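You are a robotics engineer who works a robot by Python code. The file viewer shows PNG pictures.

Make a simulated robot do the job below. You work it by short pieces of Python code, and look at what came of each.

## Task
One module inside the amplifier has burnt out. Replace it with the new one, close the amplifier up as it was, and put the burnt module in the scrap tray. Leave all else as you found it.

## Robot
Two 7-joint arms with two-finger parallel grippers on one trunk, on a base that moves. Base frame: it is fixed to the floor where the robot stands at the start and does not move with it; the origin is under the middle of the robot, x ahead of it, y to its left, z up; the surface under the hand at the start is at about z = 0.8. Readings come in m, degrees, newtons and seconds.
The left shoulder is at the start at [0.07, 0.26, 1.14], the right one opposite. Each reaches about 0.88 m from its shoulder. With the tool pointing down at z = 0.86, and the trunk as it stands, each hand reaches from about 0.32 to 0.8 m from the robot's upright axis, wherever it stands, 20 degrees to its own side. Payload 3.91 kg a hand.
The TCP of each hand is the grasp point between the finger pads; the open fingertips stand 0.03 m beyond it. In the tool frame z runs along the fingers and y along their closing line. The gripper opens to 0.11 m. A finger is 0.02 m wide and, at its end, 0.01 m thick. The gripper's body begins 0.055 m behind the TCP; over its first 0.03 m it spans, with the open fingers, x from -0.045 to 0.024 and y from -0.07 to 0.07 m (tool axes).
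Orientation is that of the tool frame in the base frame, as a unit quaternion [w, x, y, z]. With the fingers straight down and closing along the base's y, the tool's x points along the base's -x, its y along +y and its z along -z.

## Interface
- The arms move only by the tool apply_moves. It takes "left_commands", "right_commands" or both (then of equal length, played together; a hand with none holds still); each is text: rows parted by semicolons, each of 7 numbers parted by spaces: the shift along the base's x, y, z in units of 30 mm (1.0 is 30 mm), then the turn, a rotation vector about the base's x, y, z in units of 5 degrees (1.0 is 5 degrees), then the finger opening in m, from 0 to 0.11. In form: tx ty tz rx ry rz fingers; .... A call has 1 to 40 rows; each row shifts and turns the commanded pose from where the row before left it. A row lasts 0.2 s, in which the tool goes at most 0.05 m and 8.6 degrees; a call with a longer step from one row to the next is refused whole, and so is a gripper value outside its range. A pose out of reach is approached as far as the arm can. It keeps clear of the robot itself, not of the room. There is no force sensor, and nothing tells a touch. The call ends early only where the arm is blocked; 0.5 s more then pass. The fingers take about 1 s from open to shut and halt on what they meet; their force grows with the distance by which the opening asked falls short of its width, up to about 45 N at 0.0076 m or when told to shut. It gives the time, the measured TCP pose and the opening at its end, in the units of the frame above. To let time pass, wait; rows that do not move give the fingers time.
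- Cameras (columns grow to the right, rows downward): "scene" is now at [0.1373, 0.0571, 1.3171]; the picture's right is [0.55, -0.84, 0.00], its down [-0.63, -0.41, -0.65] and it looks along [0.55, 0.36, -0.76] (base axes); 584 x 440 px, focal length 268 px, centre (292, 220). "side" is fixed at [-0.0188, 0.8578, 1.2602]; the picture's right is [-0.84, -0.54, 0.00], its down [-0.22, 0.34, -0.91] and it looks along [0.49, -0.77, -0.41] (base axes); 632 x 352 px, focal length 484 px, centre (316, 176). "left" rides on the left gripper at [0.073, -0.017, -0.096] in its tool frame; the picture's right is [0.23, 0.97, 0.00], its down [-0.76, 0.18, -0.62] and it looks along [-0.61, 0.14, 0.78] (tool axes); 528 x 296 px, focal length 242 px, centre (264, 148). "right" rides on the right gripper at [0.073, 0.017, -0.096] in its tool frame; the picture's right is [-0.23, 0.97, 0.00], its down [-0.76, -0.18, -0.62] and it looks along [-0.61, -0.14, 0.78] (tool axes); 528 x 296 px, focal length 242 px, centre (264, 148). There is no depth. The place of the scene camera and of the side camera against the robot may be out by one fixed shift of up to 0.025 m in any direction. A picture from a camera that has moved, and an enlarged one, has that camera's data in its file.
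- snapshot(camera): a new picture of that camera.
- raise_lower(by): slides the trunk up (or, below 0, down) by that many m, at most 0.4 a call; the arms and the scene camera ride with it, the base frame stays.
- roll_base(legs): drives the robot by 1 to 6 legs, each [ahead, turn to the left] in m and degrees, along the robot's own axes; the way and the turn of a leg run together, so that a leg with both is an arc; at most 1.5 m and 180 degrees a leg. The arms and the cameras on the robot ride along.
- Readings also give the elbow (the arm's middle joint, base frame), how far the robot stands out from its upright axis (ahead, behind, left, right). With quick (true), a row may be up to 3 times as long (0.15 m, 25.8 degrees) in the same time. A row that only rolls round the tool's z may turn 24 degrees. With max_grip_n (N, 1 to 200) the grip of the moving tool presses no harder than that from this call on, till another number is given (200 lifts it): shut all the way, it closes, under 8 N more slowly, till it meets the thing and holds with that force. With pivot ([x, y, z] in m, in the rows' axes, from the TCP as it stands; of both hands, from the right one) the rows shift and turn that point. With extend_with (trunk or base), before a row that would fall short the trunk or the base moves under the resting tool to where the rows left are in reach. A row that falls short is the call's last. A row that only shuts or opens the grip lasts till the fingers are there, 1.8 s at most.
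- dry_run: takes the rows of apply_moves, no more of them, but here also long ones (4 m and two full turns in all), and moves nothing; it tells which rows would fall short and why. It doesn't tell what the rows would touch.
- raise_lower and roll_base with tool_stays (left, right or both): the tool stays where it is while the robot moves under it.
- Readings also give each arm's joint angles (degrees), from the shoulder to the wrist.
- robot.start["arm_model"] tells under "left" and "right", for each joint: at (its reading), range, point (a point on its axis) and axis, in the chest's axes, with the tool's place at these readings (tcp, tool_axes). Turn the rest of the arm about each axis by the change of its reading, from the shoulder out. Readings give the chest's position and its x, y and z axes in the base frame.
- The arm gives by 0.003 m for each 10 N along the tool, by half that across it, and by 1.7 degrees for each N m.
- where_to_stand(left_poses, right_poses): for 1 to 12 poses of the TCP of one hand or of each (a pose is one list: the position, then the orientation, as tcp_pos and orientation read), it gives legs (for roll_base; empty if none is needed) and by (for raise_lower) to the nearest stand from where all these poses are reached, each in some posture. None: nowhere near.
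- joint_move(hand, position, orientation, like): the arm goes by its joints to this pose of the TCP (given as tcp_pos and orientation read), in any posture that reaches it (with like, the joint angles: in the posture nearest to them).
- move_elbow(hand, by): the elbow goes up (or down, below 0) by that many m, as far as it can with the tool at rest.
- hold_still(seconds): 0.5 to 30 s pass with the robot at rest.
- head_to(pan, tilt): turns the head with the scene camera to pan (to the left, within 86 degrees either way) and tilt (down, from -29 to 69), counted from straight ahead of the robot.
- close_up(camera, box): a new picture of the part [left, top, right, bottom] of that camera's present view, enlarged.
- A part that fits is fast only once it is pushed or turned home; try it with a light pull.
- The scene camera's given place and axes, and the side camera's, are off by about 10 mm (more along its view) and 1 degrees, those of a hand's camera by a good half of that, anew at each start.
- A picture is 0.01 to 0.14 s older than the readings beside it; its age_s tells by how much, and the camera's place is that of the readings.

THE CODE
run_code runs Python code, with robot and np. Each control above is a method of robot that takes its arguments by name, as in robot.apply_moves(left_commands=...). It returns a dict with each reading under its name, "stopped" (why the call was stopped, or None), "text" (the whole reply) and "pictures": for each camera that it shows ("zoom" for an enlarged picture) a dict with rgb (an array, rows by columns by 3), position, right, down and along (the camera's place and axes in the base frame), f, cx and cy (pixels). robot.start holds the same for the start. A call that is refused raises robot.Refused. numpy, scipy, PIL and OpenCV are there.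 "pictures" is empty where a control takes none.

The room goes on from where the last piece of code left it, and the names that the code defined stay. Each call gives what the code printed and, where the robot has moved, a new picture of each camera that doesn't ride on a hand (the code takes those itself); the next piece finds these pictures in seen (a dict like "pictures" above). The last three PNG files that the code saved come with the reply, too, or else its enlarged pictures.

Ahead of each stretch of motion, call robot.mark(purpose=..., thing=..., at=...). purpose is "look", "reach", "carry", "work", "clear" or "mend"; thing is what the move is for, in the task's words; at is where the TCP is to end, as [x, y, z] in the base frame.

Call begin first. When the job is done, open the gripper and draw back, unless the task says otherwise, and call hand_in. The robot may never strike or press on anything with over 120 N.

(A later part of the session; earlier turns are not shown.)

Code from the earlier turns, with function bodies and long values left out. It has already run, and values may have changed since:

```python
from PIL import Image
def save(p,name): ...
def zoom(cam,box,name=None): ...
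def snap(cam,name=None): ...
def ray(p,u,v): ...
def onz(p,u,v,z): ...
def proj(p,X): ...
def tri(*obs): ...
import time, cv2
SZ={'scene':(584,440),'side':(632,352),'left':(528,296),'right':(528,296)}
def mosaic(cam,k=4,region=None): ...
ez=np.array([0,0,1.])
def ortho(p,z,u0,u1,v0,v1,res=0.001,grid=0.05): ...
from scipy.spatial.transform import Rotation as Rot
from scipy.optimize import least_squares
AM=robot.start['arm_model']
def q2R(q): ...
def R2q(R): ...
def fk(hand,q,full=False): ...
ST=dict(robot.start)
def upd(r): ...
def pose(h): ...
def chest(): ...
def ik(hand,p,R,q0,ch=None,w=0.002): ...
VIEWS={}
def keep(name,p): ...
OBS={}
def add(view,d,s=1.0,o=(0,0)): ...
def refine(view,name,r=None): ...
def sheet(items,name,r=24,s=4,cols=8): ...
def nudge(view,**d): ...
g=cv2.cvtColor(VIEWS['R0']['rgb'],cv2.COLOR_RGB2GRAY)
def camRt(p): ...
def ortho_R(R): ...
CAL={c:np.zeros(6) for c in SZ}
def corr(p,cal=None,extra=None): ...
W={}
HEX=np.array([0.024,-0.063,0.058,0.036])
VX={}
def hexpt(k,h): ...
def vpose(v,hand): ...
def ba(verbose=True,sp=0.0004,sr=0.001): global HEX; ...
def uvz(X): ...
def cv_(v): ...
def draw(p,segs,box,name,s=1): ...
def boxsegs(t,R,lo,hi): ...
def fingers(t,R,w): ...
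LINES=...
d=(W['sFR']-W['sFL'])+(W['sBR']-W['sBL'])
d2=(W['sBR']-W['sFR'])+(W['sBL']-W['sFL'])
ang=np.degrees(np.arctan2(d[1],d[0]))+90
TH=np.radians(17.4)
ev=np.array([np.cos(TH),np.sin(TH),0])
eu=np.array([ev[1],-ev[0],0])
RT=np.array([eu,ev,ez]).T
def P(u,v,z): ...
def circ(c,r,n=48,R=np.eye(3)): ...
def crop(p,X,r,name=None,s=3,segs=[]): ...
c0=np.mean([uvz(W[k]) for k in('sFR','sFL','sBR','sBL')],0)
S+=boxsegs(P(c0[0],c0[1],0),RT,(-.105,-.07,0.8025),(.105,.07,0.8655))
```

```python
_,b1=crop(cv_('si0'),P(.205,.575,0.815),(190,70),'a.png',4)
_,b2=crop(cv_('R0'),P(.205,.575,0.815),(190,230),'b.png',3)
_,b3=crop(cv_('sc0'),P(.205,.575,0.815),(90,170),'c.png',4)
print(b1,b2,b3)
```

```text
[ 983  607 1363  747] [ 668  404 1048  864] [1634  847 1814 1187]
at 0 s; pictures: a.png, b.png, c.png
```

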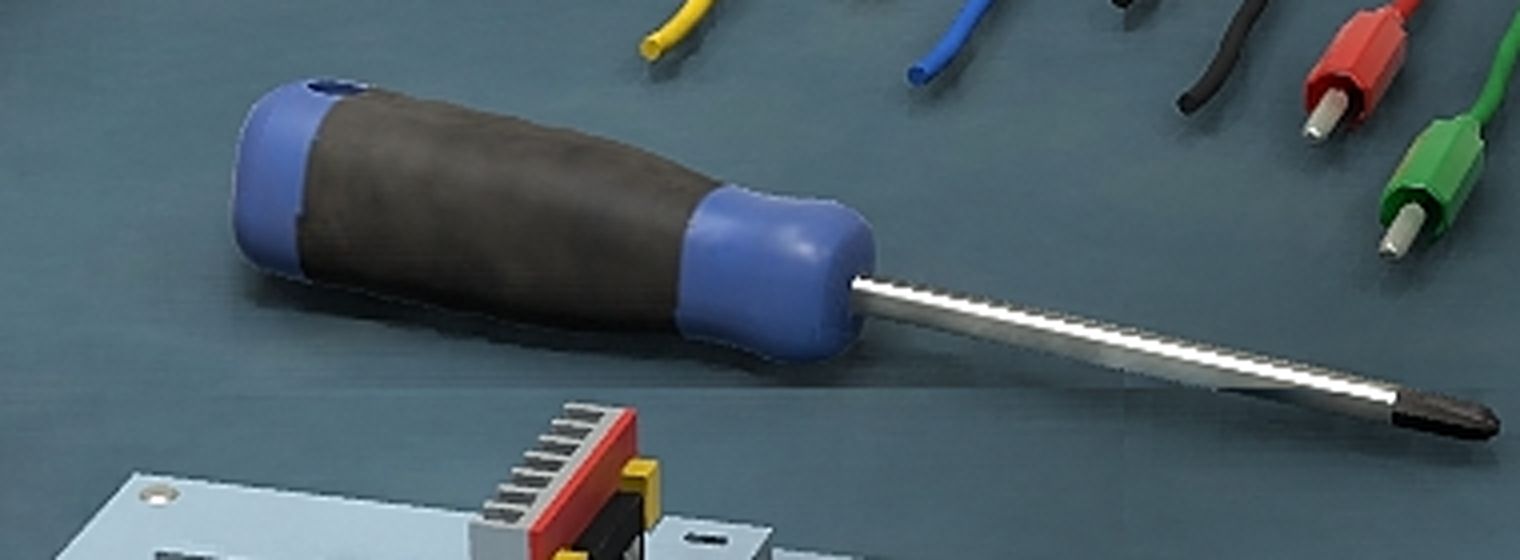

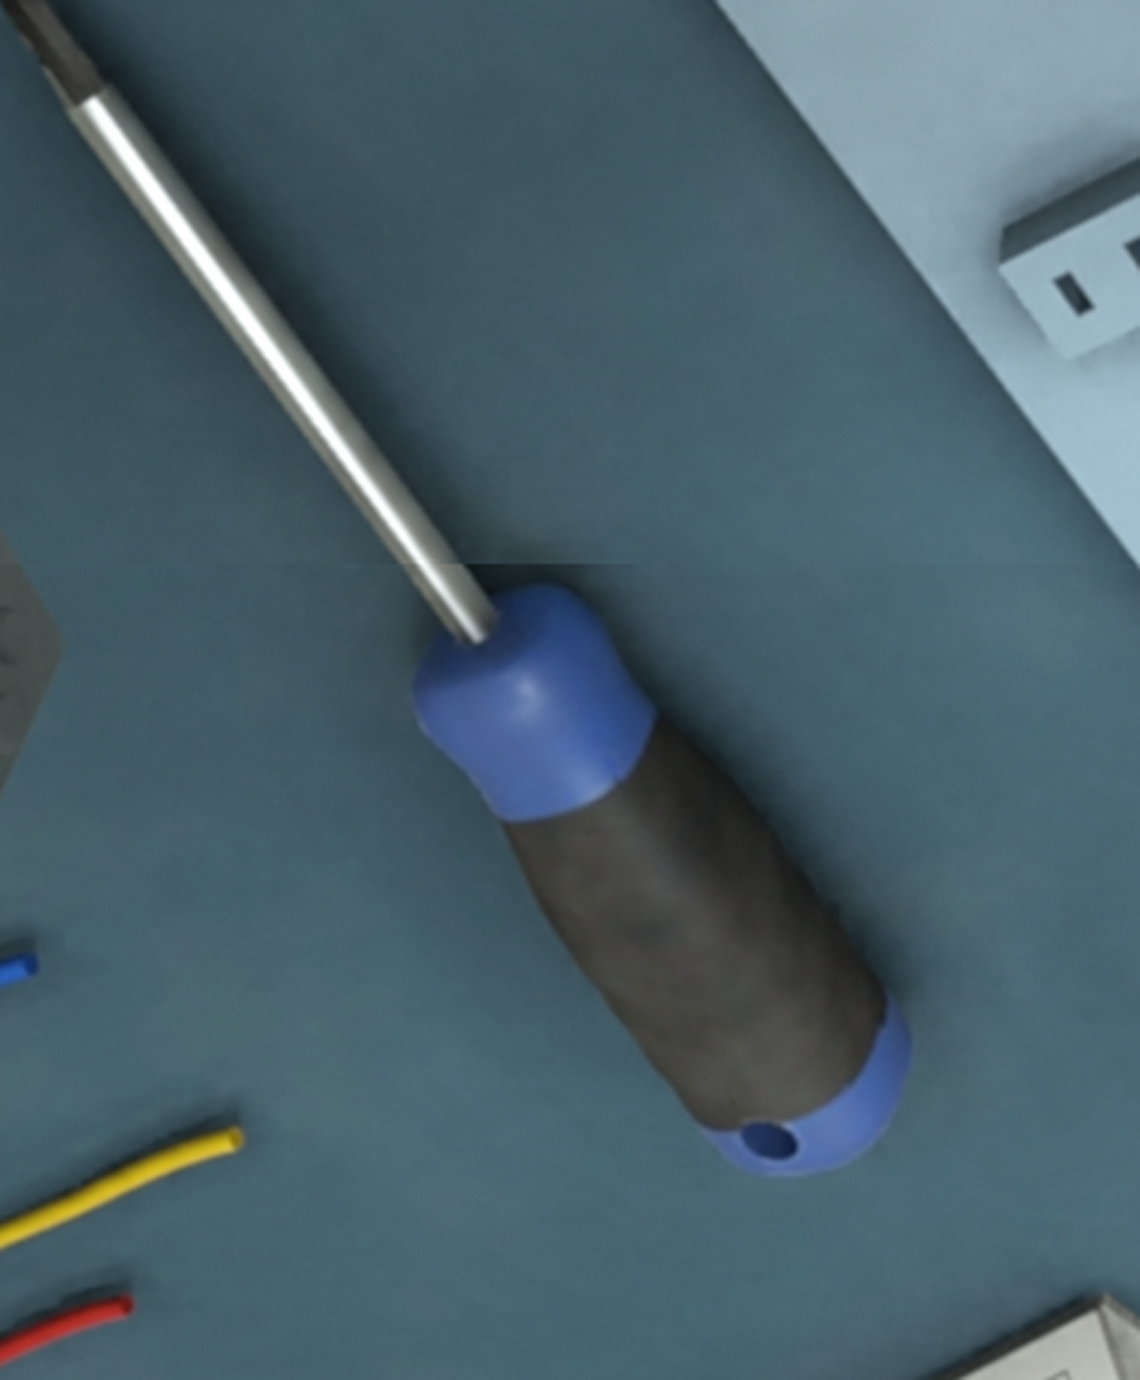

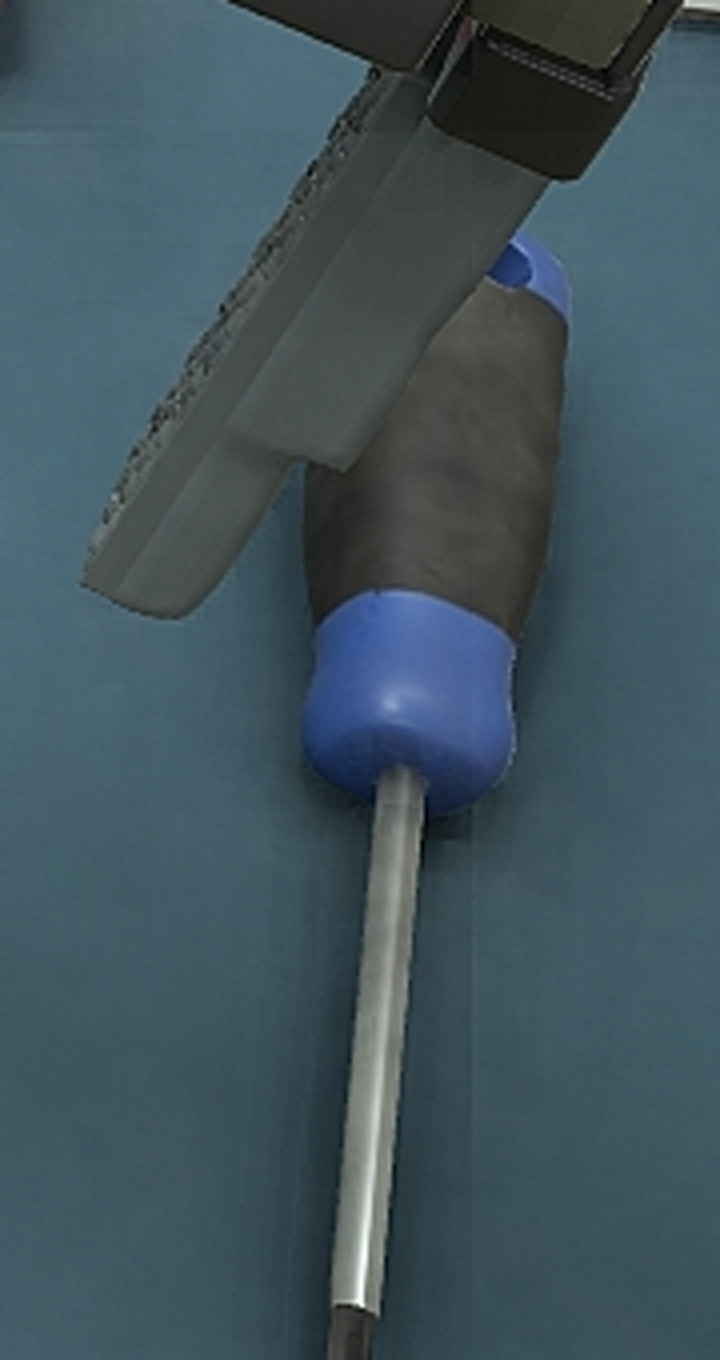

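```python
si,R0,sc=cv_('si0'),cv_('R0'),cv_('sc0')
def px(b,s,x,y): return (b[0]+(x+.5)/s,b[1]+(y+.5)/s)
tip,e1=tri((si,*px(b1,4,1500,428)),(R0,670.5,398),(sc,1719.5,1203)); 
jn,e2=tri((si,*px(b1,4,860,295)),(R0,*px(b2,3,477,627)),(sc,*px(b3,4,401,780)))
bl,e3=tri((si,*px(b1,4,1394,411)),(R0,*px(b2,3,88,97)),(sc,*px(b3,4,355,1315)))
print(uvz(tip),e1,uvz(jn),e2,uvz(bl),e3)
ax=(bl-jn)/np.linalg.norm(bl-jn); print(uvz(ax),np.linalg.norm(tip-jn),np.linalg.norm(bl-jn))
def rayline(p,uv,a,d):
    o,r=ray(p,*uv); n=np.cross(r,d); dist=(o-a)@n/np.linalg.norm(n)
    t=np.linalg.lstsq(np.array([d,-r]).T,o-a,rcond=None)[0][0]; return round(t,4),round(dist,4)
for xy in[(310,79),(400,95),(500,114),(600,139),(720,183),(770,195),(830,199),(280,276),(400,301),(500,320),(600,331),(680,334),(800,362),(233,190)]: print(xy,rayline(si,px(b1,4,*xy),jn,ax))
for xy in[(414,700),(505,822),(560,940),(630,1035),(700,1130),(590,605),(655,712),(740,800),(820,905),(890,1000)]: print('R',xy,rayline(R0,px(b2,3,*xy),jn,ax))
_,b1=crop(si,P(.055,.555,0.83),(60,70),'a.png',6)
_,b2=crop(R0,P(.055,.555,0.83),(100,100),'b.png',4)
_,b3=crop(sc,P(.055,.555,0.83),(70,70),'c.png',6)
print(b1,b2,b3)
```

```text
[0.2014 0.4602 0.8055] [0.0003, 0.0004, 0.0002] [0.211  0.5615 0.8118] [0.0002, 0.0002, 0.0001] [0.2038 0.4767 0.8054] [0.0001, 0.0002, 0.0001]
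[-0.0838 -0.9936 -0.0753] 0.10195205038093877 0.08540333572545467
(310, 79) (np.float64(-0.0948), np.float64(-0.0144))
(400, 95) (np.float64(-0.0796), np.float64(-0.0149))
(500, 114) (np.float64(-0.0628), np.float64(-0.0153))
(600, 139) (np.float64(-0.046), np.float64(-0.0147))
(720, 183) (np.float64(-0.0255), np.float64(-0.012))
(770, 195) (np.float64(-0.0172), np.float64(-0.0118))
(830, 199) (np.float64(-0.0077), np.float64(-0.0131))
(280, 276) (np.float64(-0.0926), np.float64(0.0164))
(400, 301) (np.float64(-0.0723), np.float64(0.0161))
(500, 320) (np.float64(-0.0556), np.float64(0.0156))
(600, 331) (np.float64(-0.0394), np.float64(0.014))
(680, 334) (np.float64(-0.0266), np.float64(0.0118))
(800, 362) (np.float64(-0.0068), np.float64(0.012))
(233, 190) (np.float64(-0.1034), np.float64(0.0049))
R (414, 700) (np.float64(-0.0034), np.float64(-0.0125))
R (505, 822) (np.float64(-0.0263), np.float64(-0.0127))
R (560, 940) (np.float64(-0.0465), np.float64(-0.0165))
R (630, 1035) (np.float64(-0.0661), np.float64(-0.0168))
R (700, 1130) (np.float64(-0.0867), np.float64(-0.0172))
R (590, 605) (np.float64(-0.0068), np.float64(0.0138))
R (655, 712) (np.float64(-0.026), np.float64(0.0126))
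R (740, 800) (np.float64(-0.0453), np.float64(0.0152))
R (820, 905) (np.float64(-0.0676), np.float64(0.016))
R (890, 1000) (np.float64(-0.0886), np.float64(0.0164))
[1064  692 1184  832] [1075  352 1275  552] [1397  896 1537 1036]
at 0 s; pictures: a.png, b.png, c.png
```

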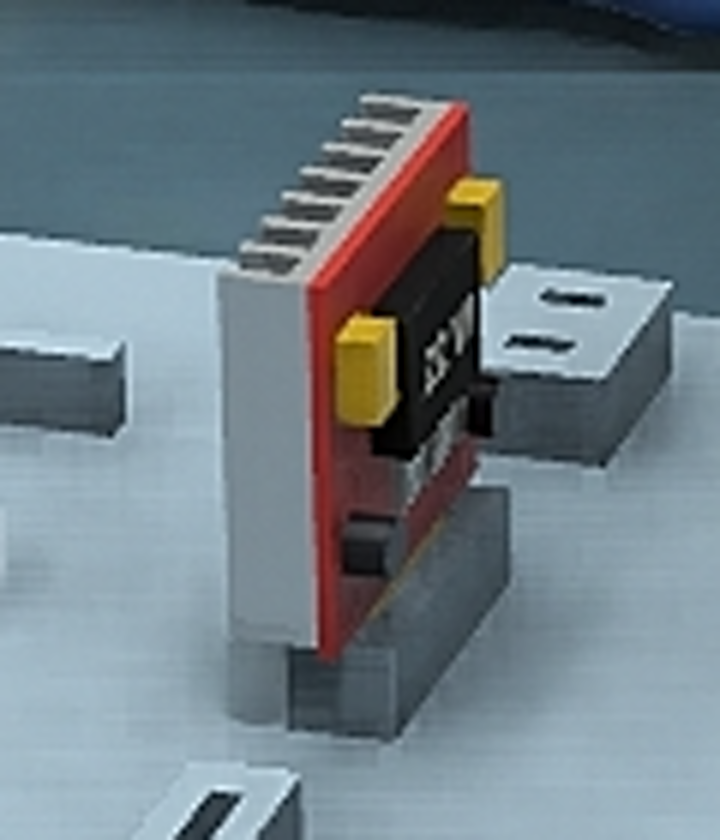

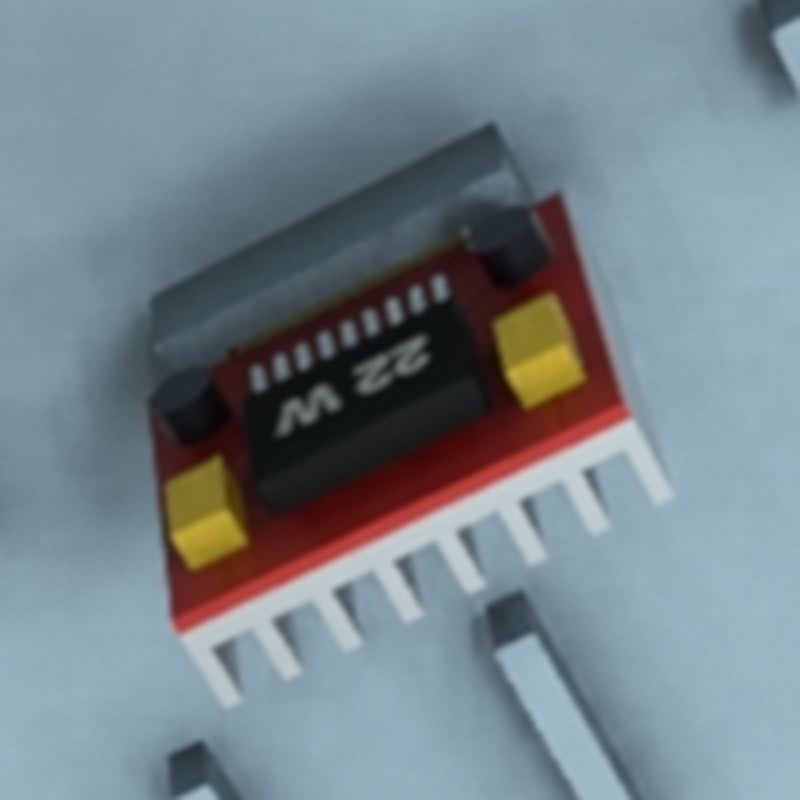

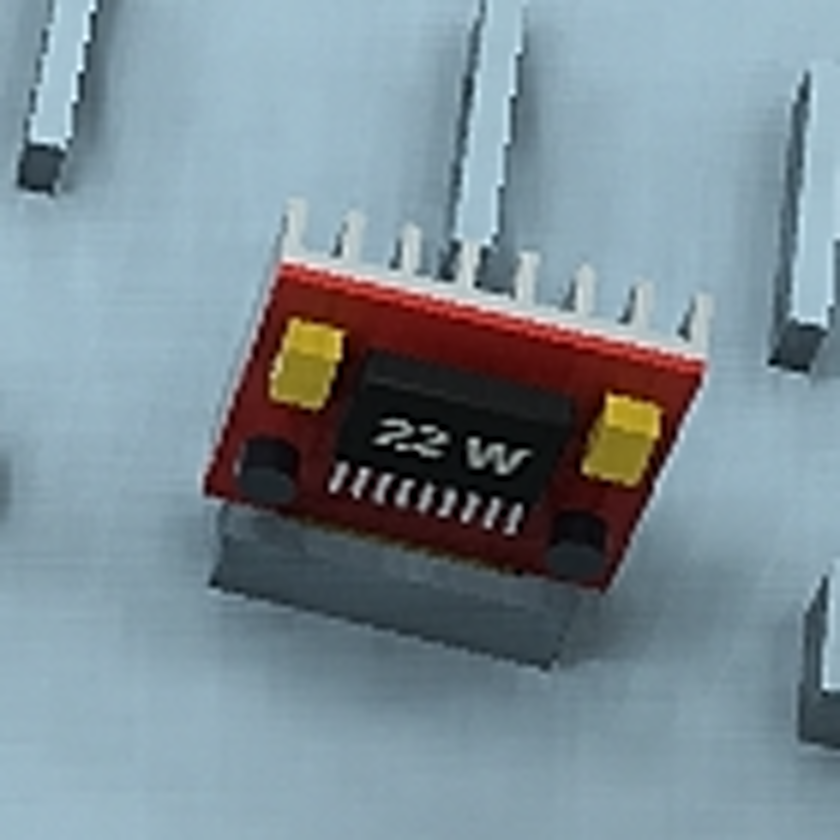

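```python
DRV=dict(tip=tip,jn=jn,ax=(tip-jn)/np.linalg.norm(tip-jn))
AC=np.array([-0.2477,0.5168])
def Rz(d): return Rot.from_euler('z',d,degrees=True).as_matrix()
RD=np.diag([-1.,1,-1])
def down(yaw): return Rz(yaw)@RD
T0=17.4
def horiz(yaw): return Rz(yaw)@np.array([[0,0,1.],[0,-1,0],[1,0,0]]).T   # x up, z ahead
keys={'left':{'knobB':(P(-.298,.462,.9),down(T0-90)),'knobpark':(P(-.04,.61,.84),down(T0-90)),'sFL':(P(-.343,.456,1.05),down(-100)),'sBR':(P(-.152,.578,1.05),down(-100)),'sBL':(P(-.343,.578,1.05),down(-100)),
 'sFR':(P(-.152,.456,1.05),down(-100)),'h4':(P(-.013,.46,1.0),down(-100)),'wall':(P(-.363,.51,.87),down(T0-90)),'park':(P(.02,.46,.84),down(T0-90)),'hand':(P(-.03,.5,1.07),down(-100))},
'right':{'drv':(P(.213,.59,.835),down(T0-180)),'wall':(P(-.133,.51,.87),down(T0+90)),'wallup':(P(-.133,.51,.95),down(T0+90)),'park':(P(.25,.46,.84),down(T0+90)),'mod':(P(-.21,.56,.87),down(T0-180)),'tray':(P(.09,.72,.85),down(T0-180)),
 'hand':(P(-.02,.49,1.01),horiz(60)),'sBL':(P(-.343,.578,.9),down(T0-180))}}
rng=np.random.default_rng(0)
def bestik(h,p,R,ch,n=6):
    rg=np.array(AM[h]['range']); best=None
    for i in range(n):
        q0=np.array([60,50,-40,80,-30,40,0.])+(rng.normal(size=7)*[30,30,40,20,30,30,80] if i else 0)
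        q,e,a=ik(h,p,R,q0,ch); mg=np.min(np.minimum(q-rg[:,0],rg[:,1]-q)[:6])
        sc_=e*1e4+a*10-min(mg,25)
        if best is None or sc_<best[0]: best=(sc_,q,e,mg)
    return best
for hd in(17.4,30):
  for dz in (0,):
    ch=(np.array([0,0,1.141+dz]),Rz(hd)); print('heading',hd,dz)
    for h in keys:
        for k,(p,R) in keys[h].items():
            _,q,e,mg=bestik(h,p,R,ch); print('  ',h,k,np.round(q),round(e,4),round(mg))
print(robot.where_to_stand(left_poses=[list(p)+R2q(R) for p,R in keys['left'].values()],right_poses=[list(p)+R2q(R) for k,(p,R) in keys['right'].items() if k!='sBL'])['text'])
```

```text
heading 17.4 0
   left knobB [ 104.   45. -106.  118.  -80.    6.   73.] 0.0 4
   left knobpark [  99.   -5. -124.   61.  -63.   24.   70.] 0.0 18
   left sFL [ 132.   47. -116.  116.  -84.   27.   36.] 0.0 0
   left sBR [ 119.   14. -109.   79.  -84.   30.   35.] 0.0 0
   left sBL [ 124.   33. -121.   81.  -84.   29.   15.] 0.0 0
   left sFR [ 123.   23. -101.  114.  -80.   28.   63.] 0.0 4
   left h4 [111.   3. -93. 100. -84.  20.  70.] 0.0 0
   left wall [ 115.   42. -134.  105.  -60.   11.   58.] 0.0 13
   left park [  99.   -5. -111.   95.  -67.    8.   99.] 0.0 17
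   left hand [ 130.    2. -114.   92.  -66.   39.   63.] 0.0 18
   right drv [  91.   23. -100.   78.  -81.    3.  -35.] 0.0 3
   right wall [ 94. -23. -99.  52. -83.   9.  76.] 0.0007 0
   right wallup [ 106.  -23. -104.   57.  -80.   23.   80.] 0.0007 0
   right park [ 112.   29. -135.  118.  -51.    3.   82.] 0.0 12
   right mod [ 91. -23. -99.  48. -65.   5. -17.] 0.013 0
   right tray [  93.  -14. -147.   24.  -53.   50.  -34.] 0.0036 0
   right hand [  36.   21.  -62.  132.   13.  -50. -149.] 0.0 12
   right sBL [ 83. -23. -89.  50. -44.  -8. -23.] 0.0416 0
heading 30 0
   left knobB [ 100.   27. -102.  103.  -81.    7.   64.] 0.0 3
   left knobpark [  97.  -23. -129.   43.  -58.   32.   63.] 0.0033 0
   left sFL [ 137.   23. -135.  104.  -57.   36.   35.] 0.0 12
   left sBR [ 119.   -9. -119.   57.  -79.   42.   23.] 0.0 5
   left sBL [ 127.    6. -145.   70.  -54.   51.   21.] 0.0 2
   left sFR [118.   8. -96.  98. -84.  27.  50.] 0.0 0
   left h4 [114. -12. -97.  84. -80.  24.  57.] 0.0 4
   left wall [  97.   28. -105.   86.  -79.    7.   45.] 0.0 5
   left park [  93.  -19. -102.   75.  -78.    6.   82.] 0.0 4
   left hand [ 138.  -17. -130.   81.  -38.   53.   67.] 0.0 6
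   right drv [ 115.   32. -147.  101.  -44.   13.  -13.] 0.0 0
   right wall [ 107.   -8. -122.   82.  -58.   22.  104.] 0.0 15
   right wallup [104.  -4. -98.  77. -84.  16.  94.] 0.0 0
   right park [ 89.  56. -98. 129. -84.  -5.  85.] 0.0 0
   right mod [ 101.  -23. -128.   46.  -62.   35.   -2.] 0.001 0
   right tray [  96.    9. -126.   43.  -69.   29.  -40.] 0.0 15
   right hand [  16.   20.  -36.  142.    4.  -54. -158.] 0.0 2
   right sBL [  97.  -23. -115.   42.  -48.   20.   -0.] 0.02 0
legs: None
by: None
at 0 s; pictures: scene, side
```

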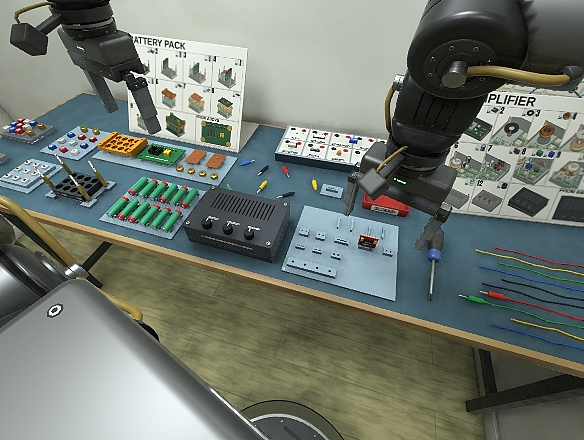

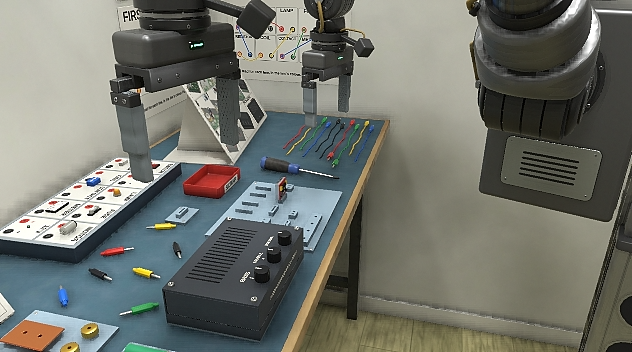

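```python
MD={h:dict(A=np.array([np.array(a)/np.linalg.norm(a) for a in AM[h]['axis']]),P=np.array(AM[h]['point']),at=np.radians(AM[h]['at']),tcp=np.array(AM[h]['tcp']),R=ortho_R(np.array(AM[h]['tool_axes']).T),rg=np.radians(AM[h]['range'])) for h in('left','right')}
def skew(a): return np.array([[0,-a[2],a[1]],[a[2],0,-a[0]],[-a[1],a[0],0]])
for m in MD.values(): m['K']=[skew(a) for a in m['A']]; m['K2']=[k@k for k in m['K']]
def fkb(h,Q):
    m=MD[h]; n=len(Q); R=np.tile(np.eye(3),(n,1,1)); t=np.zeros((n,3)); Ax=[];Pt=[]
    for i in range(7):
        Ax.append(R@m['A'][i]); Pt.append(R@m['P'][i]+t); d=(Q[:,i]-m['at'][i])[:,None,None]
        Ri=np.eye(3)+np.sin(d)*m['K'][i]+(1-np.cos(d))*m['K2'][i]
        t=np.einsum('nij,nj->ni',R,m['P'][i]-Ri@m['P'][i])+t; R=R@Ri
    p=R@m['tcp']+t; Ax=np.stack(Ax,1); Pt=np.stack(Pt,1)
    J=np.concatenate([np.cross(Ax,p[:,None]-Pt),Ax],2).transpose(0,2,1)
    return p,R@m['R'],J,Pt
def ikb(h,Pc,Rc,Q,it=80):
    rg=MD[h]['rg']; Q=Q.copy()
    for k in range(it):
        p,R,J,_=fkb(h,Q); e=np.c_[(Pc-p)*3,Rot.from_matrix(Rc@R.transpose(0,2,1)).as_rotvec()]; J=J.copy(); J[:,:3]*=3
        Ji=J.transpose(0,2,1)@np.linalg.inv(J@J.transpose(0,2,1)+1e-4*np.eye(6))
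        g=np.exp(-(Q-rg[:,0])/0.15)-np.exp(-(rg[:,1]-Q)/0.15); g[:,6]=0; g*=0.15*(k<it-8)
        dq=np.einsum('nij,nj->ni',Ji,e)+g-np.einsum('nij,nj->ni',Ji@J,g)
        dq*=np.minimum(1,0.3/np.abs(dq).max(1,keepdims=True).clip(1e-9)); Q=Q+dq
        Q[:,6]=(Q[:,6]+np.pi)%(2*np.pi)-np.pi
    p,R,J,_=fkb(h,Q); err=np.linalg.norm(Pc-p,axis=1)+np.linalg.norm(Rot.from_matrix(Rc@R.transpose(0,2,1)).as_rotvec(),axis=1)/3
    mg=np.degrees(np.minimum(Q-rg[:,0],rg[:,1]-Q)[:,:6].min(1)); mg[err>0.001]=-99
    return np.degrees(Q),mg
SEEDS=np.radians([[100,20,-110,90,-60,20,0],[60,50,-40,80,-30,40,0],[30,20,-30,120,0,-40,0],[20,100,-10,100,-60,40,0]])
def margins(h,poses,hd,dz,fw=0):
    cp=np.array([0,0,1.141+dz])+Rz(hd)@[fw,0,0]; cR=Rz(hd); ns=len(SEEDS)
    Pc=np.repeat([cR.T@(p-cp) for p,R in poses],ns,0); Rc=np.repeat([cR.T@R for p,R in poses],ns,0)
    Q,mg=ikb(h,Pc,Rc,np.tile(SEEDS,(len(poses),1))); mg=mg.reshape(-1,ns); i=mg.argmax(1)
    return mg.max(1),Q.reshape(-1,ns,7)[np.arange(len(poses)),i]
keys['right'].pop('sBL',None)
print(list(keys['left']),list(keys['right']))
for fw in(0,0.05):
 for hd in(17.4,24,30):
  for dz in(-0.05,0,0.05,0.1,0.15):
    print(fw,hd,dz,np.round(margins('left',list(keys['left'].values()),hd,dz,fw)[0]).astype(int),np.round(margins('right',list(keys['right'].values()),hd,dz,fw)[0]).astype(int))
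```

```text
['knobB', 'knobpark', 'sFL', 'sBR', 'sBL', 'sFR', 'h4', 'wall', 'park', 'hand'] ['drv', 'wall', 'wallup', 'park', 'mod', 'tray', 'hand']
0 17.4 -0.05 [18 18 11 17  9 23 24 16 17 22] [ 21  -2  -2  21 -21 -19   9]
0 17.4 0 [19 18 13 19 12 24 23 18 17 24] [ 22  -2  -2  22 -25 -23  13]
0 17.4 0.05 [20 17 14 21 14 24 23 20 16 24] [ 23  -3  -2  22 -99 -31  17]
0 17.4 0.1 [21 16 16 22 16 24 22 22 16 24] [ 25  -4  -2  23 -99 -99  23]
0 17.4 0.15 [23 12 17 22 18 24 22 25 16 24] [ 26  -5  -3  25 -99 -99  30]
0 24 -0.05 [21  6 15 16 10 25 16 19 10 14] [ 20   8   8  17 -12   2   4]
0 24 0 [21  5 16 19 13 25 16 20 10 15] [ 21   8   8  20 -13   2   7]
0 24 0.05 [22  3 18 21 16 26 15 21  9 16] [ 23   7   8  21 -14  -3  12]
0 24 0.1 [22  5 19 22 18 25 15 23  9 16] [ 25   6   7  23 -21 -12  18]
0 24 0.15 [23  5 20 22 19 25 14 25  9 16] [ 27   5   7  25 -45 -28  25]
0 30 -0.05 [22 -6 17 11  8 25  9 20  3  6] [19 16 16 12 -2 16 -1]
0 30 0 [23 -7 19 14 13 26  9 21  3  8] [20 16 16 15 -2 18  2]
0 30 0.05 [23 -2 20 15 16 26  9 22  2  8] [22 15 16 19 -4 19  7]
0 30 0.1 [23 -2 21 16 18 26  8 23  2  9] [25 15 16 22 -6 17 13]
0 30 0.15 [ 24 -99  21  17  19  25   8  24   1   8] [27 14 15 25 -9  3 20]
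0.05 17.4 -0.05 [13 22 10 21 11 21 25 16 17 26] [ 22   1   1  13 -18  14   2]
0.05 17.4 0 [13 22 12 22 13 17 24 17 16 26] [ 23   1   1  16 -20  14   5]
0.05 17.4 0.05 [16 22 14 23 15 15 23 19 16 26] [ 24   0   1  20 -21  13  10]
0.05 17.4 0.1 [20 21 13 23 16 14 22 21 16 26] [ 25   0   0  23 -23   4  16]
0.05 17.4 0.15 [22 20 14 23 18 15 21 24 16 25] [ 27  -1   0  24 -34 -11  23]
0.05 24 -0.05 [19 12 15 22 13 26 18 19 10 18] [20 10 10  7 -7 19 -4]
0.05 24 0 [20 12 17 23 16 25 17 20  9 18] [21  9 10  9 -7 20 -1]
0.05 24 0.05 [22 11 18 24 17 22 16 21  9 18] [23  9 10 14 -8 21  4]
0.05 24 0.1 [22 10 19 24 19 22 15 23  9 17] [ 25   9   9  20 -11  22  11]
0.05 24 0.15 [23  8 19 24 20 23 14 24  9 17] [ 27   8   9  24 -14  23  18]
0.05 30 -0.05 [23  1 19 18 14 26 11 21  3 10] [ 18  18  18   1   5  19 -10]
0.05 30 0 [23  1 20 19 17 27 10 21  3 11] [20 17 18  4  4 20 -5]
0.05 30 0.05 [23 -1 21 20 19 27  9 22  2 11] [22 17 17  9  4 22  0]
0.05 30 0.1 [23  0 21 21 20 27  8 23  2 10] [24 16 17 15  3 23  7]
0.05 30 0.15 [24  0 22 21 21 26  7 24  2 10] [27 16 17 22  1 25 14]
at 0 s; pictures: none, as the robot has not moved
```

```python
def tilt(R,axis,deg): return Rot.from_rotvec(np.radians(deg)*np.array(axis)).as_matrix()@R
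kl={'knobpark':(P(-.04,.60,.84),down(T0-90)),'park':(P(.02,.46,.84),down(T0-90)),'parkup':(P(.02,.46,.93),down(T0-90)),'mod':(P(-.21,.56,.87),down(T0)),'new':(P(.056,.557,.86),down(T0)),'newup':(P(.056,.557,.93),down(T0)),'tray':(P(.06,.71,.86),down(T0)),
'tray20':(P(.06,.71,.86),tilt(down(T0),(eu-ev)/2**.5,20)),'tray35':(P(.06,.71,.86),tilt(down(T0),(eu-ev)/2**.5,35))}
kr={k:keys['right'][k] for k in('drv','wall','wallup','park')}
kr['h60']=(P(.0,.52,1.0),horiz(60)); kr['h80']=(P(.0,.52,1.0),horiz(80)); kr['h100']=(P(.0,.52,1.0),horiz(100))
print(list(kl),list(kr))
for fw in(0,0.04,0.08):
 for hd in(10,17.4,20,22,24):
  for dz in(0,0.06):
    print(fw,hd,dz,np.round(margins('left',list(kl.values()),hd,dz,fw)[0]).astype(int),np.round(margins('right',list(kr.values()),hd,dz,fw)[0]).astype(int))
print(robot.start['text'][:200])
print(uvz(onz(R0,1036,837,0.801)),[uvz(onz(R0,x*4/3,y*4/3,0.823)) for x,y in[(838,548),(1020,480),(1071,593),(897,655)]])
print([uvz(onz(sc,x+200,y+200,0.801)) for x,y in[(300,760),(300,772),(300,790),(900,935),(900,945),(900,965)]])
```

```text
['knobpark', 'park', 'parkup', 'mod', 'new', 'newup', 'tray', 'tray20', 'tray35'] ['drv', 'wall', 'wallup', 'park', 'h60', 'h80', 'h100']
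0 10 0 [22 25 26 20 19 19  5 21 28] [ 22 -15 -14  23  23  31  43]
0 10 0.06 [ 22  24  25  21  19  19 -99  20  33] [ 23 -17 -15  23  29  36  48]
0 17.4 0 [ 19  17  18  22   8   8 -99   6  22] [22 -2 -2 22 17 24 36]
0 17.4 0.06 [ 18  16  17  22   7   8 -99   5  20] [23 -3 -2 22 23 29 40]
0 20 0 [ 15  14  15  22   4   4 -99   1  16] [22  2  2 21 14 21 33]
0 20 0.06 [ 14  14  14  22   3   4 -99   0  14] [23  1  2 22 20 27 38]
0 22 0 [ 11  12  13  22   0   1 -99  -2  12] [22  5  5 20 13 20 31]
0 22 0.06 [ 10  11  12  22  -1   0 -99 -99   9] [23  4  5 22 19 25 36]
0 24 0 [  7  10  11  22  -4  -3 -99 -99   7] [21  8  8 20 11 18 29]
0 24 0.06 [  5   9  10  22  -5  -3 -99 -99   4] [23  7  8 21 17 23 34]
0.04 10 0 [23 25 26 20 21 21  5 22 27] [ 23 -11 -11  23  17  23  35]
0.04 10 0.06 [23 24 25 21 21 21  9 23 32] [ 24 -12 -11  23  22  28  40]
0.04 17.4 0 [22 16 18 22 11 11 -2 14 26] [23  0  1 18 10 16 27]
0.04 17.4 0.06 [ 22  16  17  22  10  11 -99  12  25] [24  0  0 22 16 22 32]
0.04 20 0 [ 18  14  15  22   7   7 -99   7  22] [22  4  4 15  8 14 25]
0.04 20 0.06 [ 18  13  14  23   6   7 -99   6  21] [24  3  4 20 14 20 30]
0.04 22 0 [ 15  12  13  23   4   4 -99   3  18] [22  7  7 13  6 12 23]
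0.04 22 0.06 [ 14  11  12  23   3   4 -99   2  17] [23  6  7 19 12 18 28]
0.04 24 0 [ 12   9  11  23   1   1 -99  -1  15] [21  9 10 11  4 11 21]
0.04 24 0.06 [ 11   9  10  23   0   1 -99  -1  13] [23  9  9 17 11 16 26]
0.08 10 0 [24 23 20 20 22 23 13 24 27] [24 -9 -9 17 11 16 27]
0.08 10 0.06 [24 23 22 21 21 22 12 24 31] [ 24 -10  -9  22  16  22  32]
0.08 17.4 0 [24 15 17 22 12 13 -2 19 27] [23  1  2  9  4  9 20]
0.08 17.4 0.06 [23 15 16 23 11 12 -2 18 29] [24  1  1 15 10 15 25]
0.08 20 0 [20 13 14 23  8  9 -6 14 25] [22  5  6  7  2  7 17]
0.08 20 0.06 [20 12 13 23  8  8 -3 13 25] [23  4  5 12  8 13 23]
0.08 22 0 [17 10 12 23  5  6 -7 10 22] [22  7  8  5  0  5 15]
0.08 22 0.06 [17 10 11 23  5  6 -7  9 21] [23  7  7 11  7 12 21]
0.08 24 0 [ 14   8  10  23   3   3 -10   6  18] [21 10 11  3 -2  4 14]
0.08 24 0.06 [ 14   8   9  23   2   3 -99   4  18] [23  9 10  9  5 10 19]
t: 0.0
left_tcp_pos: [0.3472, 0.5325, 1.1158]
left_orientation: [0.0, 0.0, 1.0, 0.0]
left_grip_width: 0.11
left_joint angles: [1.3, 133.6, 0.0, 112.9, -71.2, 40.1, 119.3]
left_elbow: [0.0956, 0.5366, 
[0.2195 0.7403 0.801 ] [array([0.1373, 0.6709, 0.823 ]), array([0.0294, 0.6742, 0.823 ]), array([0.0328, 0.7788, 0.823 ]), array([0.1511, 0.7813, 0.823 ])]
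[array([-0.5066,  0.4073,  0.801 ]), array([-0.5006,  0.3998,  0.801 ]), array([-0.4918,  0.3887,  0.801 ]), array([-0.1208,  0.4041,  0.801 ]), array([-0.1189,  0.3985,  0.801 ]), array([-0.1151,  0.3875,  0.801 ])]
at 0 s; pictures: none, as the robot has not moved
```

```python
KN={'bass':AC+[-.05,-.055],'treble':AC+[0,-.055],'vol':AC+[.05,-.055]}
def L(x): return [round(float(a),4) for a in x]
def show(r=None):
    for h in('left','right'):
        p,R=pose(h); print(h,'uvz',uvz(p),'yaw %.2f'%np.degrees(np.arctan2(-R[1,0],-R[0,0])),'zaxis',uvz(R[:,2]),'w',ST[h+'_grip_width'],'q',ST[h+'_joint angles'])
    print('t',ST['t'],'base',ST['robot x, y, heading'],'chest',ST['chest position'],'stopped',ST['stopped'])
robot.mark(purpose='reach',thing='volume knob of the amplifier',at=L(P(*KN['vol'],0.899)))
r=upd(robot.roll_base(legs=[[0,22]],tool_stays='right')); print(r['text'])
r=upd(robot.head_to(pan=8,tilt=50)); show()
```

```text
t: 4.0
left_tcp_pos: [0.1236, 0.6234, 1.1141]
left_orientation: [-0.001, -0.19, 0.982, -0.002]
left_grip_width: 0.11
left_joint angles: [1.1, 133.5, 0.1, 112.7, -71.3, 40.3, 119.1]
left_elbow: [-0.1087, 0.5299, 1.4004]
right_tcp_pos: [0.4487, 0.087, 1.0272]
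right_orientation: [-0.001, -0.002, 1.0, -0.002]
right_grip_width: 0.1101
right_joint angles: [117.7, 14.3, -96.8, 111.6, -80.1, 25.2, -150.3]
right_elbow: [0.4968, -0.1501, 1.3121]
trunk travel left (down, up): [-0.65, 0.29]
robot x, y, heading: [0.001, 0.0001, 21.6]
stands out: [0.497, 0.284, 0.614, 0.383]
chest position: [0.0001, 0.0007, 1.1412]
chest axes: [[0.928, 0.3725, -0.0002], [-0.3725, 0.928, -0.0005], [0.0, 0.0005, 1.0]]
head pan, tilt: [33.1, 49.2]
left uvz [-0.5577  0.3045  1.1143] yaw 21.90 zaxis [ 0.004  -0.0004 -1.    ] w 0.11 q [1.2, 133.5, 0.1, 112.7, -71.3, 40.3, 119.1]
right uvz [0.0516 0.454  1.0271] yaw 0.11 zaxis [ 0.0032 -0.0031 -1.    ] w 0.1101 q [117.7, 14.2, -96.8, 111.5, -80.1, 25.2, -150.4]
t 5.3 base [0.001, 0.0001, 21.5] chest [0.0002, 0.0005, 1.1412] stopped None
at 5 s; pictures: scene, side
```

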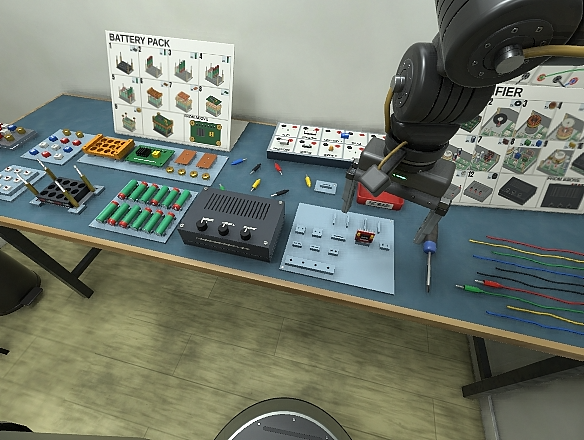

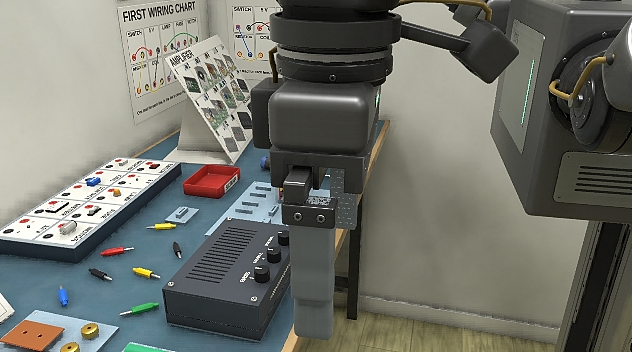

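```python
keep('sc1',mosaic('scene',4,(0,110,584,330))); keep('L1',mosaic('left',4,(0,0,528,222)))
zoom('side',[165,30,270,170],'a.png')
zoom('scene',[487,95,584,168],'b.png')
CMD={h:pose(h) for h in('left','right')}; GR={'left':0.11,'right':0.11}
def rv(A,B): return Rot.from_matrix(B@A.T).as_rotvec()
def fmt(rows): return '; '.join(' '.join('%.4f'%x for x in r) for r in rows)
def rows_from(h,poses,start=None):
    p,R=CMD[h] if start is None else start; rows=[]
    for p2,R2,g in poses:
        rows.append(np.r_[(p2-p)/0.03,np.degrees(rv(R,R2))/5,g]); p,R=p2,R2
    return rows
def track(h,wps,vmax=0.04,rmax=8.0,acc=0.014,blend=0.02,start=None,g0=None):
    """wps: dicts p,R (or rot: rotvec deg, may exceed 180),g,v (m per row cap on the way there). Returns one pose per row, corners rounded, eased."""
    p,R=CMD[h] if start is None else start; g=GR[h] if g0 is None else g0
    Ps=[p];Rs=[R];Gs=[g];Vs=[vmax];Ss=[0.]
    for w in wps:
        p2=np.array(w.get('p',p),float); r=np.radians(w['rot']) if 'rot' in w else rv(R,w.get('R',R)); g2=w.get('g',g); v=w.get('v',vmax)
        ln=max(np.linalg.norm(p2-p),np.degrees(np.linalg.norm(r))/w.get('rmax',rmax)*v,1e-5); n=max(2,int(ln/0.0005))
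        f=np.arange(1,n+1)/n; RR=Rot.from_rotvec(f[:,None]*r).as_matrix()@R
        Ps+=list(p+f[:,None]*(p2-p)); Rs+=list(RR); Gs+=list(g+f*(g2-g)); Vs+=[v]*n; Ss+=list(Ss[-1]+f*ln); p,R,g=p2,RR[-1],g2
    Ps=np.array(Ps);Ss=np.array(Ss);Vs=np.array(Vs)
    if blend>0 and len(wps)>1:
        Q=Ps.copy(); C=np.vstack([np.zeros(3),np.cumsum(Ps,0)]); N=len(Ps)
        for i in range(N):
            k=int(min(blend/0.0005,i,N-1-i)); Q[i]=(C[i+k+1]-C[i-k])/(2*k+1)
        Ps=Q
    V=Vs.copy(); V[0]=V[-1]=min(0.004,vmax); ds=np.diff(Ss)
    for i in range(1,len(V)): V[i]=min(V[i],np.sqrt(V[i-1]**2+2*acc*ds[i-1]))
    for i in range(len(V)-2,-1,-1): V[i]=min(V[i],np.sqrt(V[i+1]**2+2*acc*ds[i]))
    T=np.r_[0,np.cumsum(ds/((V[1:]+V[:-1])/2))]; n=max(1,int(np.ceil(T[-1])))
    idx=[min(len(T)-1,np.searchsorted(T,T[-1]*(k+1)/n-1e-9)) for k in range(n)]; idx[-1]=len(T)-1
    return [(Ps[i],Rs[i],float(np.clip(Gs[i],0,0.11))) for i in idx]
def play(left=None,right=None,dry=False,quiet=False,**kw):
    tr={h:list(t) for h,t in(('left',left),('right',right)) if t}; n=max(len(t) for t in tr.values())
    for h in tr: tr[h]+= [tr[h][-1]]*(n-len(tr[h]))
    if dry:
        assert n<=40,n
        r=robot.dry_run(**{h+'_commands':fmt(rows_from(h,tr[h])) for h in tr}); print(n,'rows:',r['text']); return r
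    for a in range(0,n,40):
        r=upd(robot.apply_moves(**{h+'_commands':fmt(rows_from(h,tr[h][a:a+40])) for h in tr},**kw))
        for h in tr: e=tr[h][a:a+40][-1]; CMD[h]=(e[0].copy(),e[1].copy()); GR[h]=e[2]
        if r['stopped']: print('STOPPED',r['stopped']); print(r['text']); raise RuntimeError('stopped')
    if not quiet:
        for h in tr:
            p,R=pose(h); print(h,n,'rows; uvz',uvz(p),'err mm',np.round(uvz(p-CMD[h][0])*1000,1),'deg',np.round(np.degrees(uvz(rv(CMD[h][1],R))),2),'w',ST[h+'_grip_width'],'q',ST[h+'_joint angles'],'t',ST['t'])
    return r
RK=down(T0-90)
t1=track('left',[dict(p=P(*KN['vol'],0.99),R=RK,g=0.04),dict(p=P(*KN['vol'],0.899)),dict(p=P(*KN['vol'],0.94)),dict(p=P(-.04,.61,0.93)),dict(p=P(-.04,.61,0.84))])
play(left=t1,dry=True);
```

```text
26 rows: left hand would fall short: row 12, 13, 14, 16, 17, 18, 19, 20, 21, 22, 23, 24, 25 (row 12: joint 2, 5 at its end (1 is at the shoulder); short by 0.013 m and 3.0 degrees; another posture of the arm reaches the last pose; with extend_with the robot looks for a place from which the rows are in reach)
at 5 s; pictures: scene, side, a.png, b.png
```

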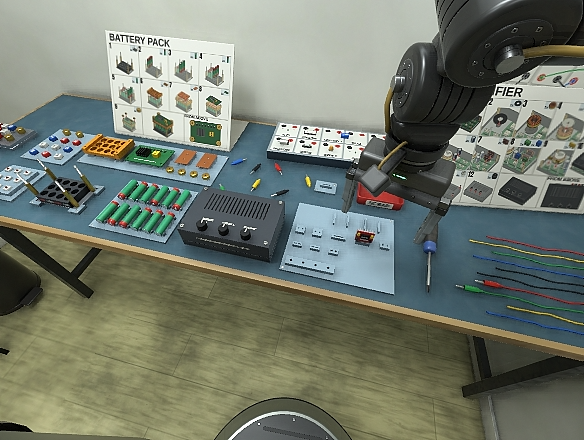

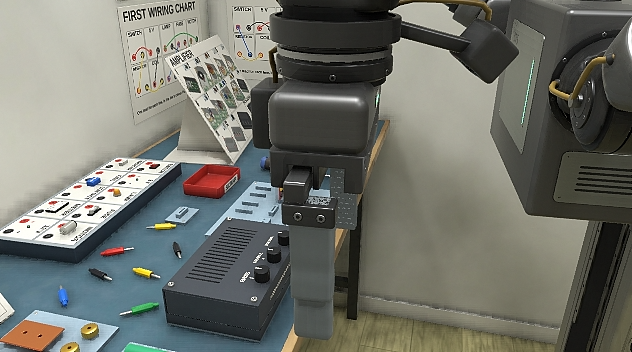

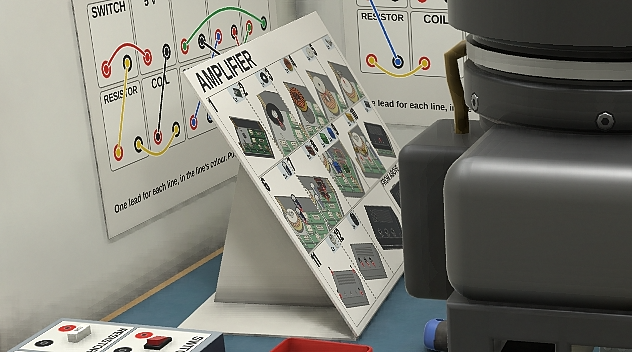

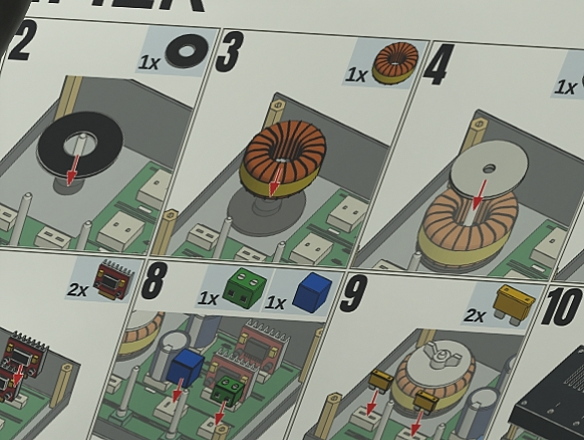

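```python
HD=21.6
pre=P(*KN['vol'],0.99)
mg,Q=margins('left',[(pre,RK)],HD,0); print(mg,Q)
q0=np.array(ST['left_joint angles']); cp,cR=chest()
for qt in (Q[0],):
    QQ=np.radians(q0+np.linspace(0,1,11)[:,None]*(qt-q0)); p,R,J,Pt=fkb('left',QQ)
    for a,b,e in zip(p,R,Pt): print(uvz(cp+cR@a),uvz(cR@b[:,2]),'elbow',uvz(cp+cR@e[3]))
```

```text
[23.7206] [[ 126.3172   20.3769 -121.466   114.5705  -60.2794   23.7908   86.7939]]
[-0.5582  0.3042  1.1162] [ 0.0039 -0.0016 -1.    ] elbow [-0.5404  0.054   1.4024]
[-0.5761  0.2815  1.0688] [ 0.184   0.096  -0.9782] elbow [-0.5862  0.0077  1.339 ]
[-0.5625  0.2847  1.013 ] [ 0.3634  0.1658 -0.9167] elbow [-0.6196 -0.0069  1.2642]
[-0.5209  0.3107  0.9652] [ 0.5237  0.1869 -0.8311] elbow [-0.6392  0.0121  1.1919]
[-0.4584  0.3489  0.9358] [ 0.646   0.1501 -0.7484] elbow [-0.6443  0.0603  1.1356]
[-0.3846  0.3863  0.9265] [ 0.7126  0.0648 -0.6986] elbow [-0.6345  0.1283  1.1055]
[-0.3109  0.4134  0.9318] [ 0.7099 -0.0418 -0.7031] elbow [-0.6102  0.2035  1.1068]
[-0.2484  0.4282  0.9432] [ 0.6309 -0.131  -0.7647] elbow [-0.5723  0.2724  1.1388]
[-0.2063  0.4359  0.9548] [ 0.4772 -0.1649 -0.8632] elbow [-0.5224  0.3233  1.1959]
[-0.19    0.4449  0.9676] [ 0.2602 -0.1206 -0.958 ] elbow [-0.4624  0.348   1.2681]
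[-0.2001  0.4613  0.9901] [ 0.0002 -0.0002 -1.    ] elbow [-0.3949  0.3433  1.3438]
at 5 s; pictures: none, as the robot has not moved
```

```python
pre=P(*KN['vol'],1.04)
mg,Q=margins('left',[(pre,RK)],HD,0); print(mg,Q)
robot.mark(purpose='reach',thing='volume knob of the amplifier',at=L(P(*KN['vol'],0.899)))
r=upd(robot.joint_move(hand='left',position=L(pre),orientation=R2q(RK),like=L(Q[0]))); show()
CMD['left']=(pre,RK)
keep('L2',mosaic('left',4,(0,0,528,222))); keep('si2',mosaic('side',4,(0,0,474,352))); keep('sc2',mosaic('scene',4,(146,0,438,330)))
Image.fromarray(VIEWS['L2']['rgb'][:888]).resize((1584,666)).save('a.png')
```

```text
[23.3773] [[ 132.9335   20.0287 -121.7187  112.7313  -60.6227   31.2255   85.3325]]
left uvz [-0.1976  0.462   1.0398] yaw -72.75 zaxis [-0.0032 -0.0024 -1.    ] w 0.11 q [133.7, 19.2, -122.8, 112.3, -59.5, 32.0, 85.1]
right uvz [0.052 0.454 1.027] yaw 0.23 zaxis [ 0.0032 -0.0031 -1.    ] w 0.1101 q [117.8, 14.2, -96.8, 111.5, -80.1, 25.3, -150.4]
t 10.3 base [0.001, 0.0001, 21.5] chest [0.0006, 0.0001, 1.1394] stopped None
at 10 s; pictures: scene, side, a.png
```

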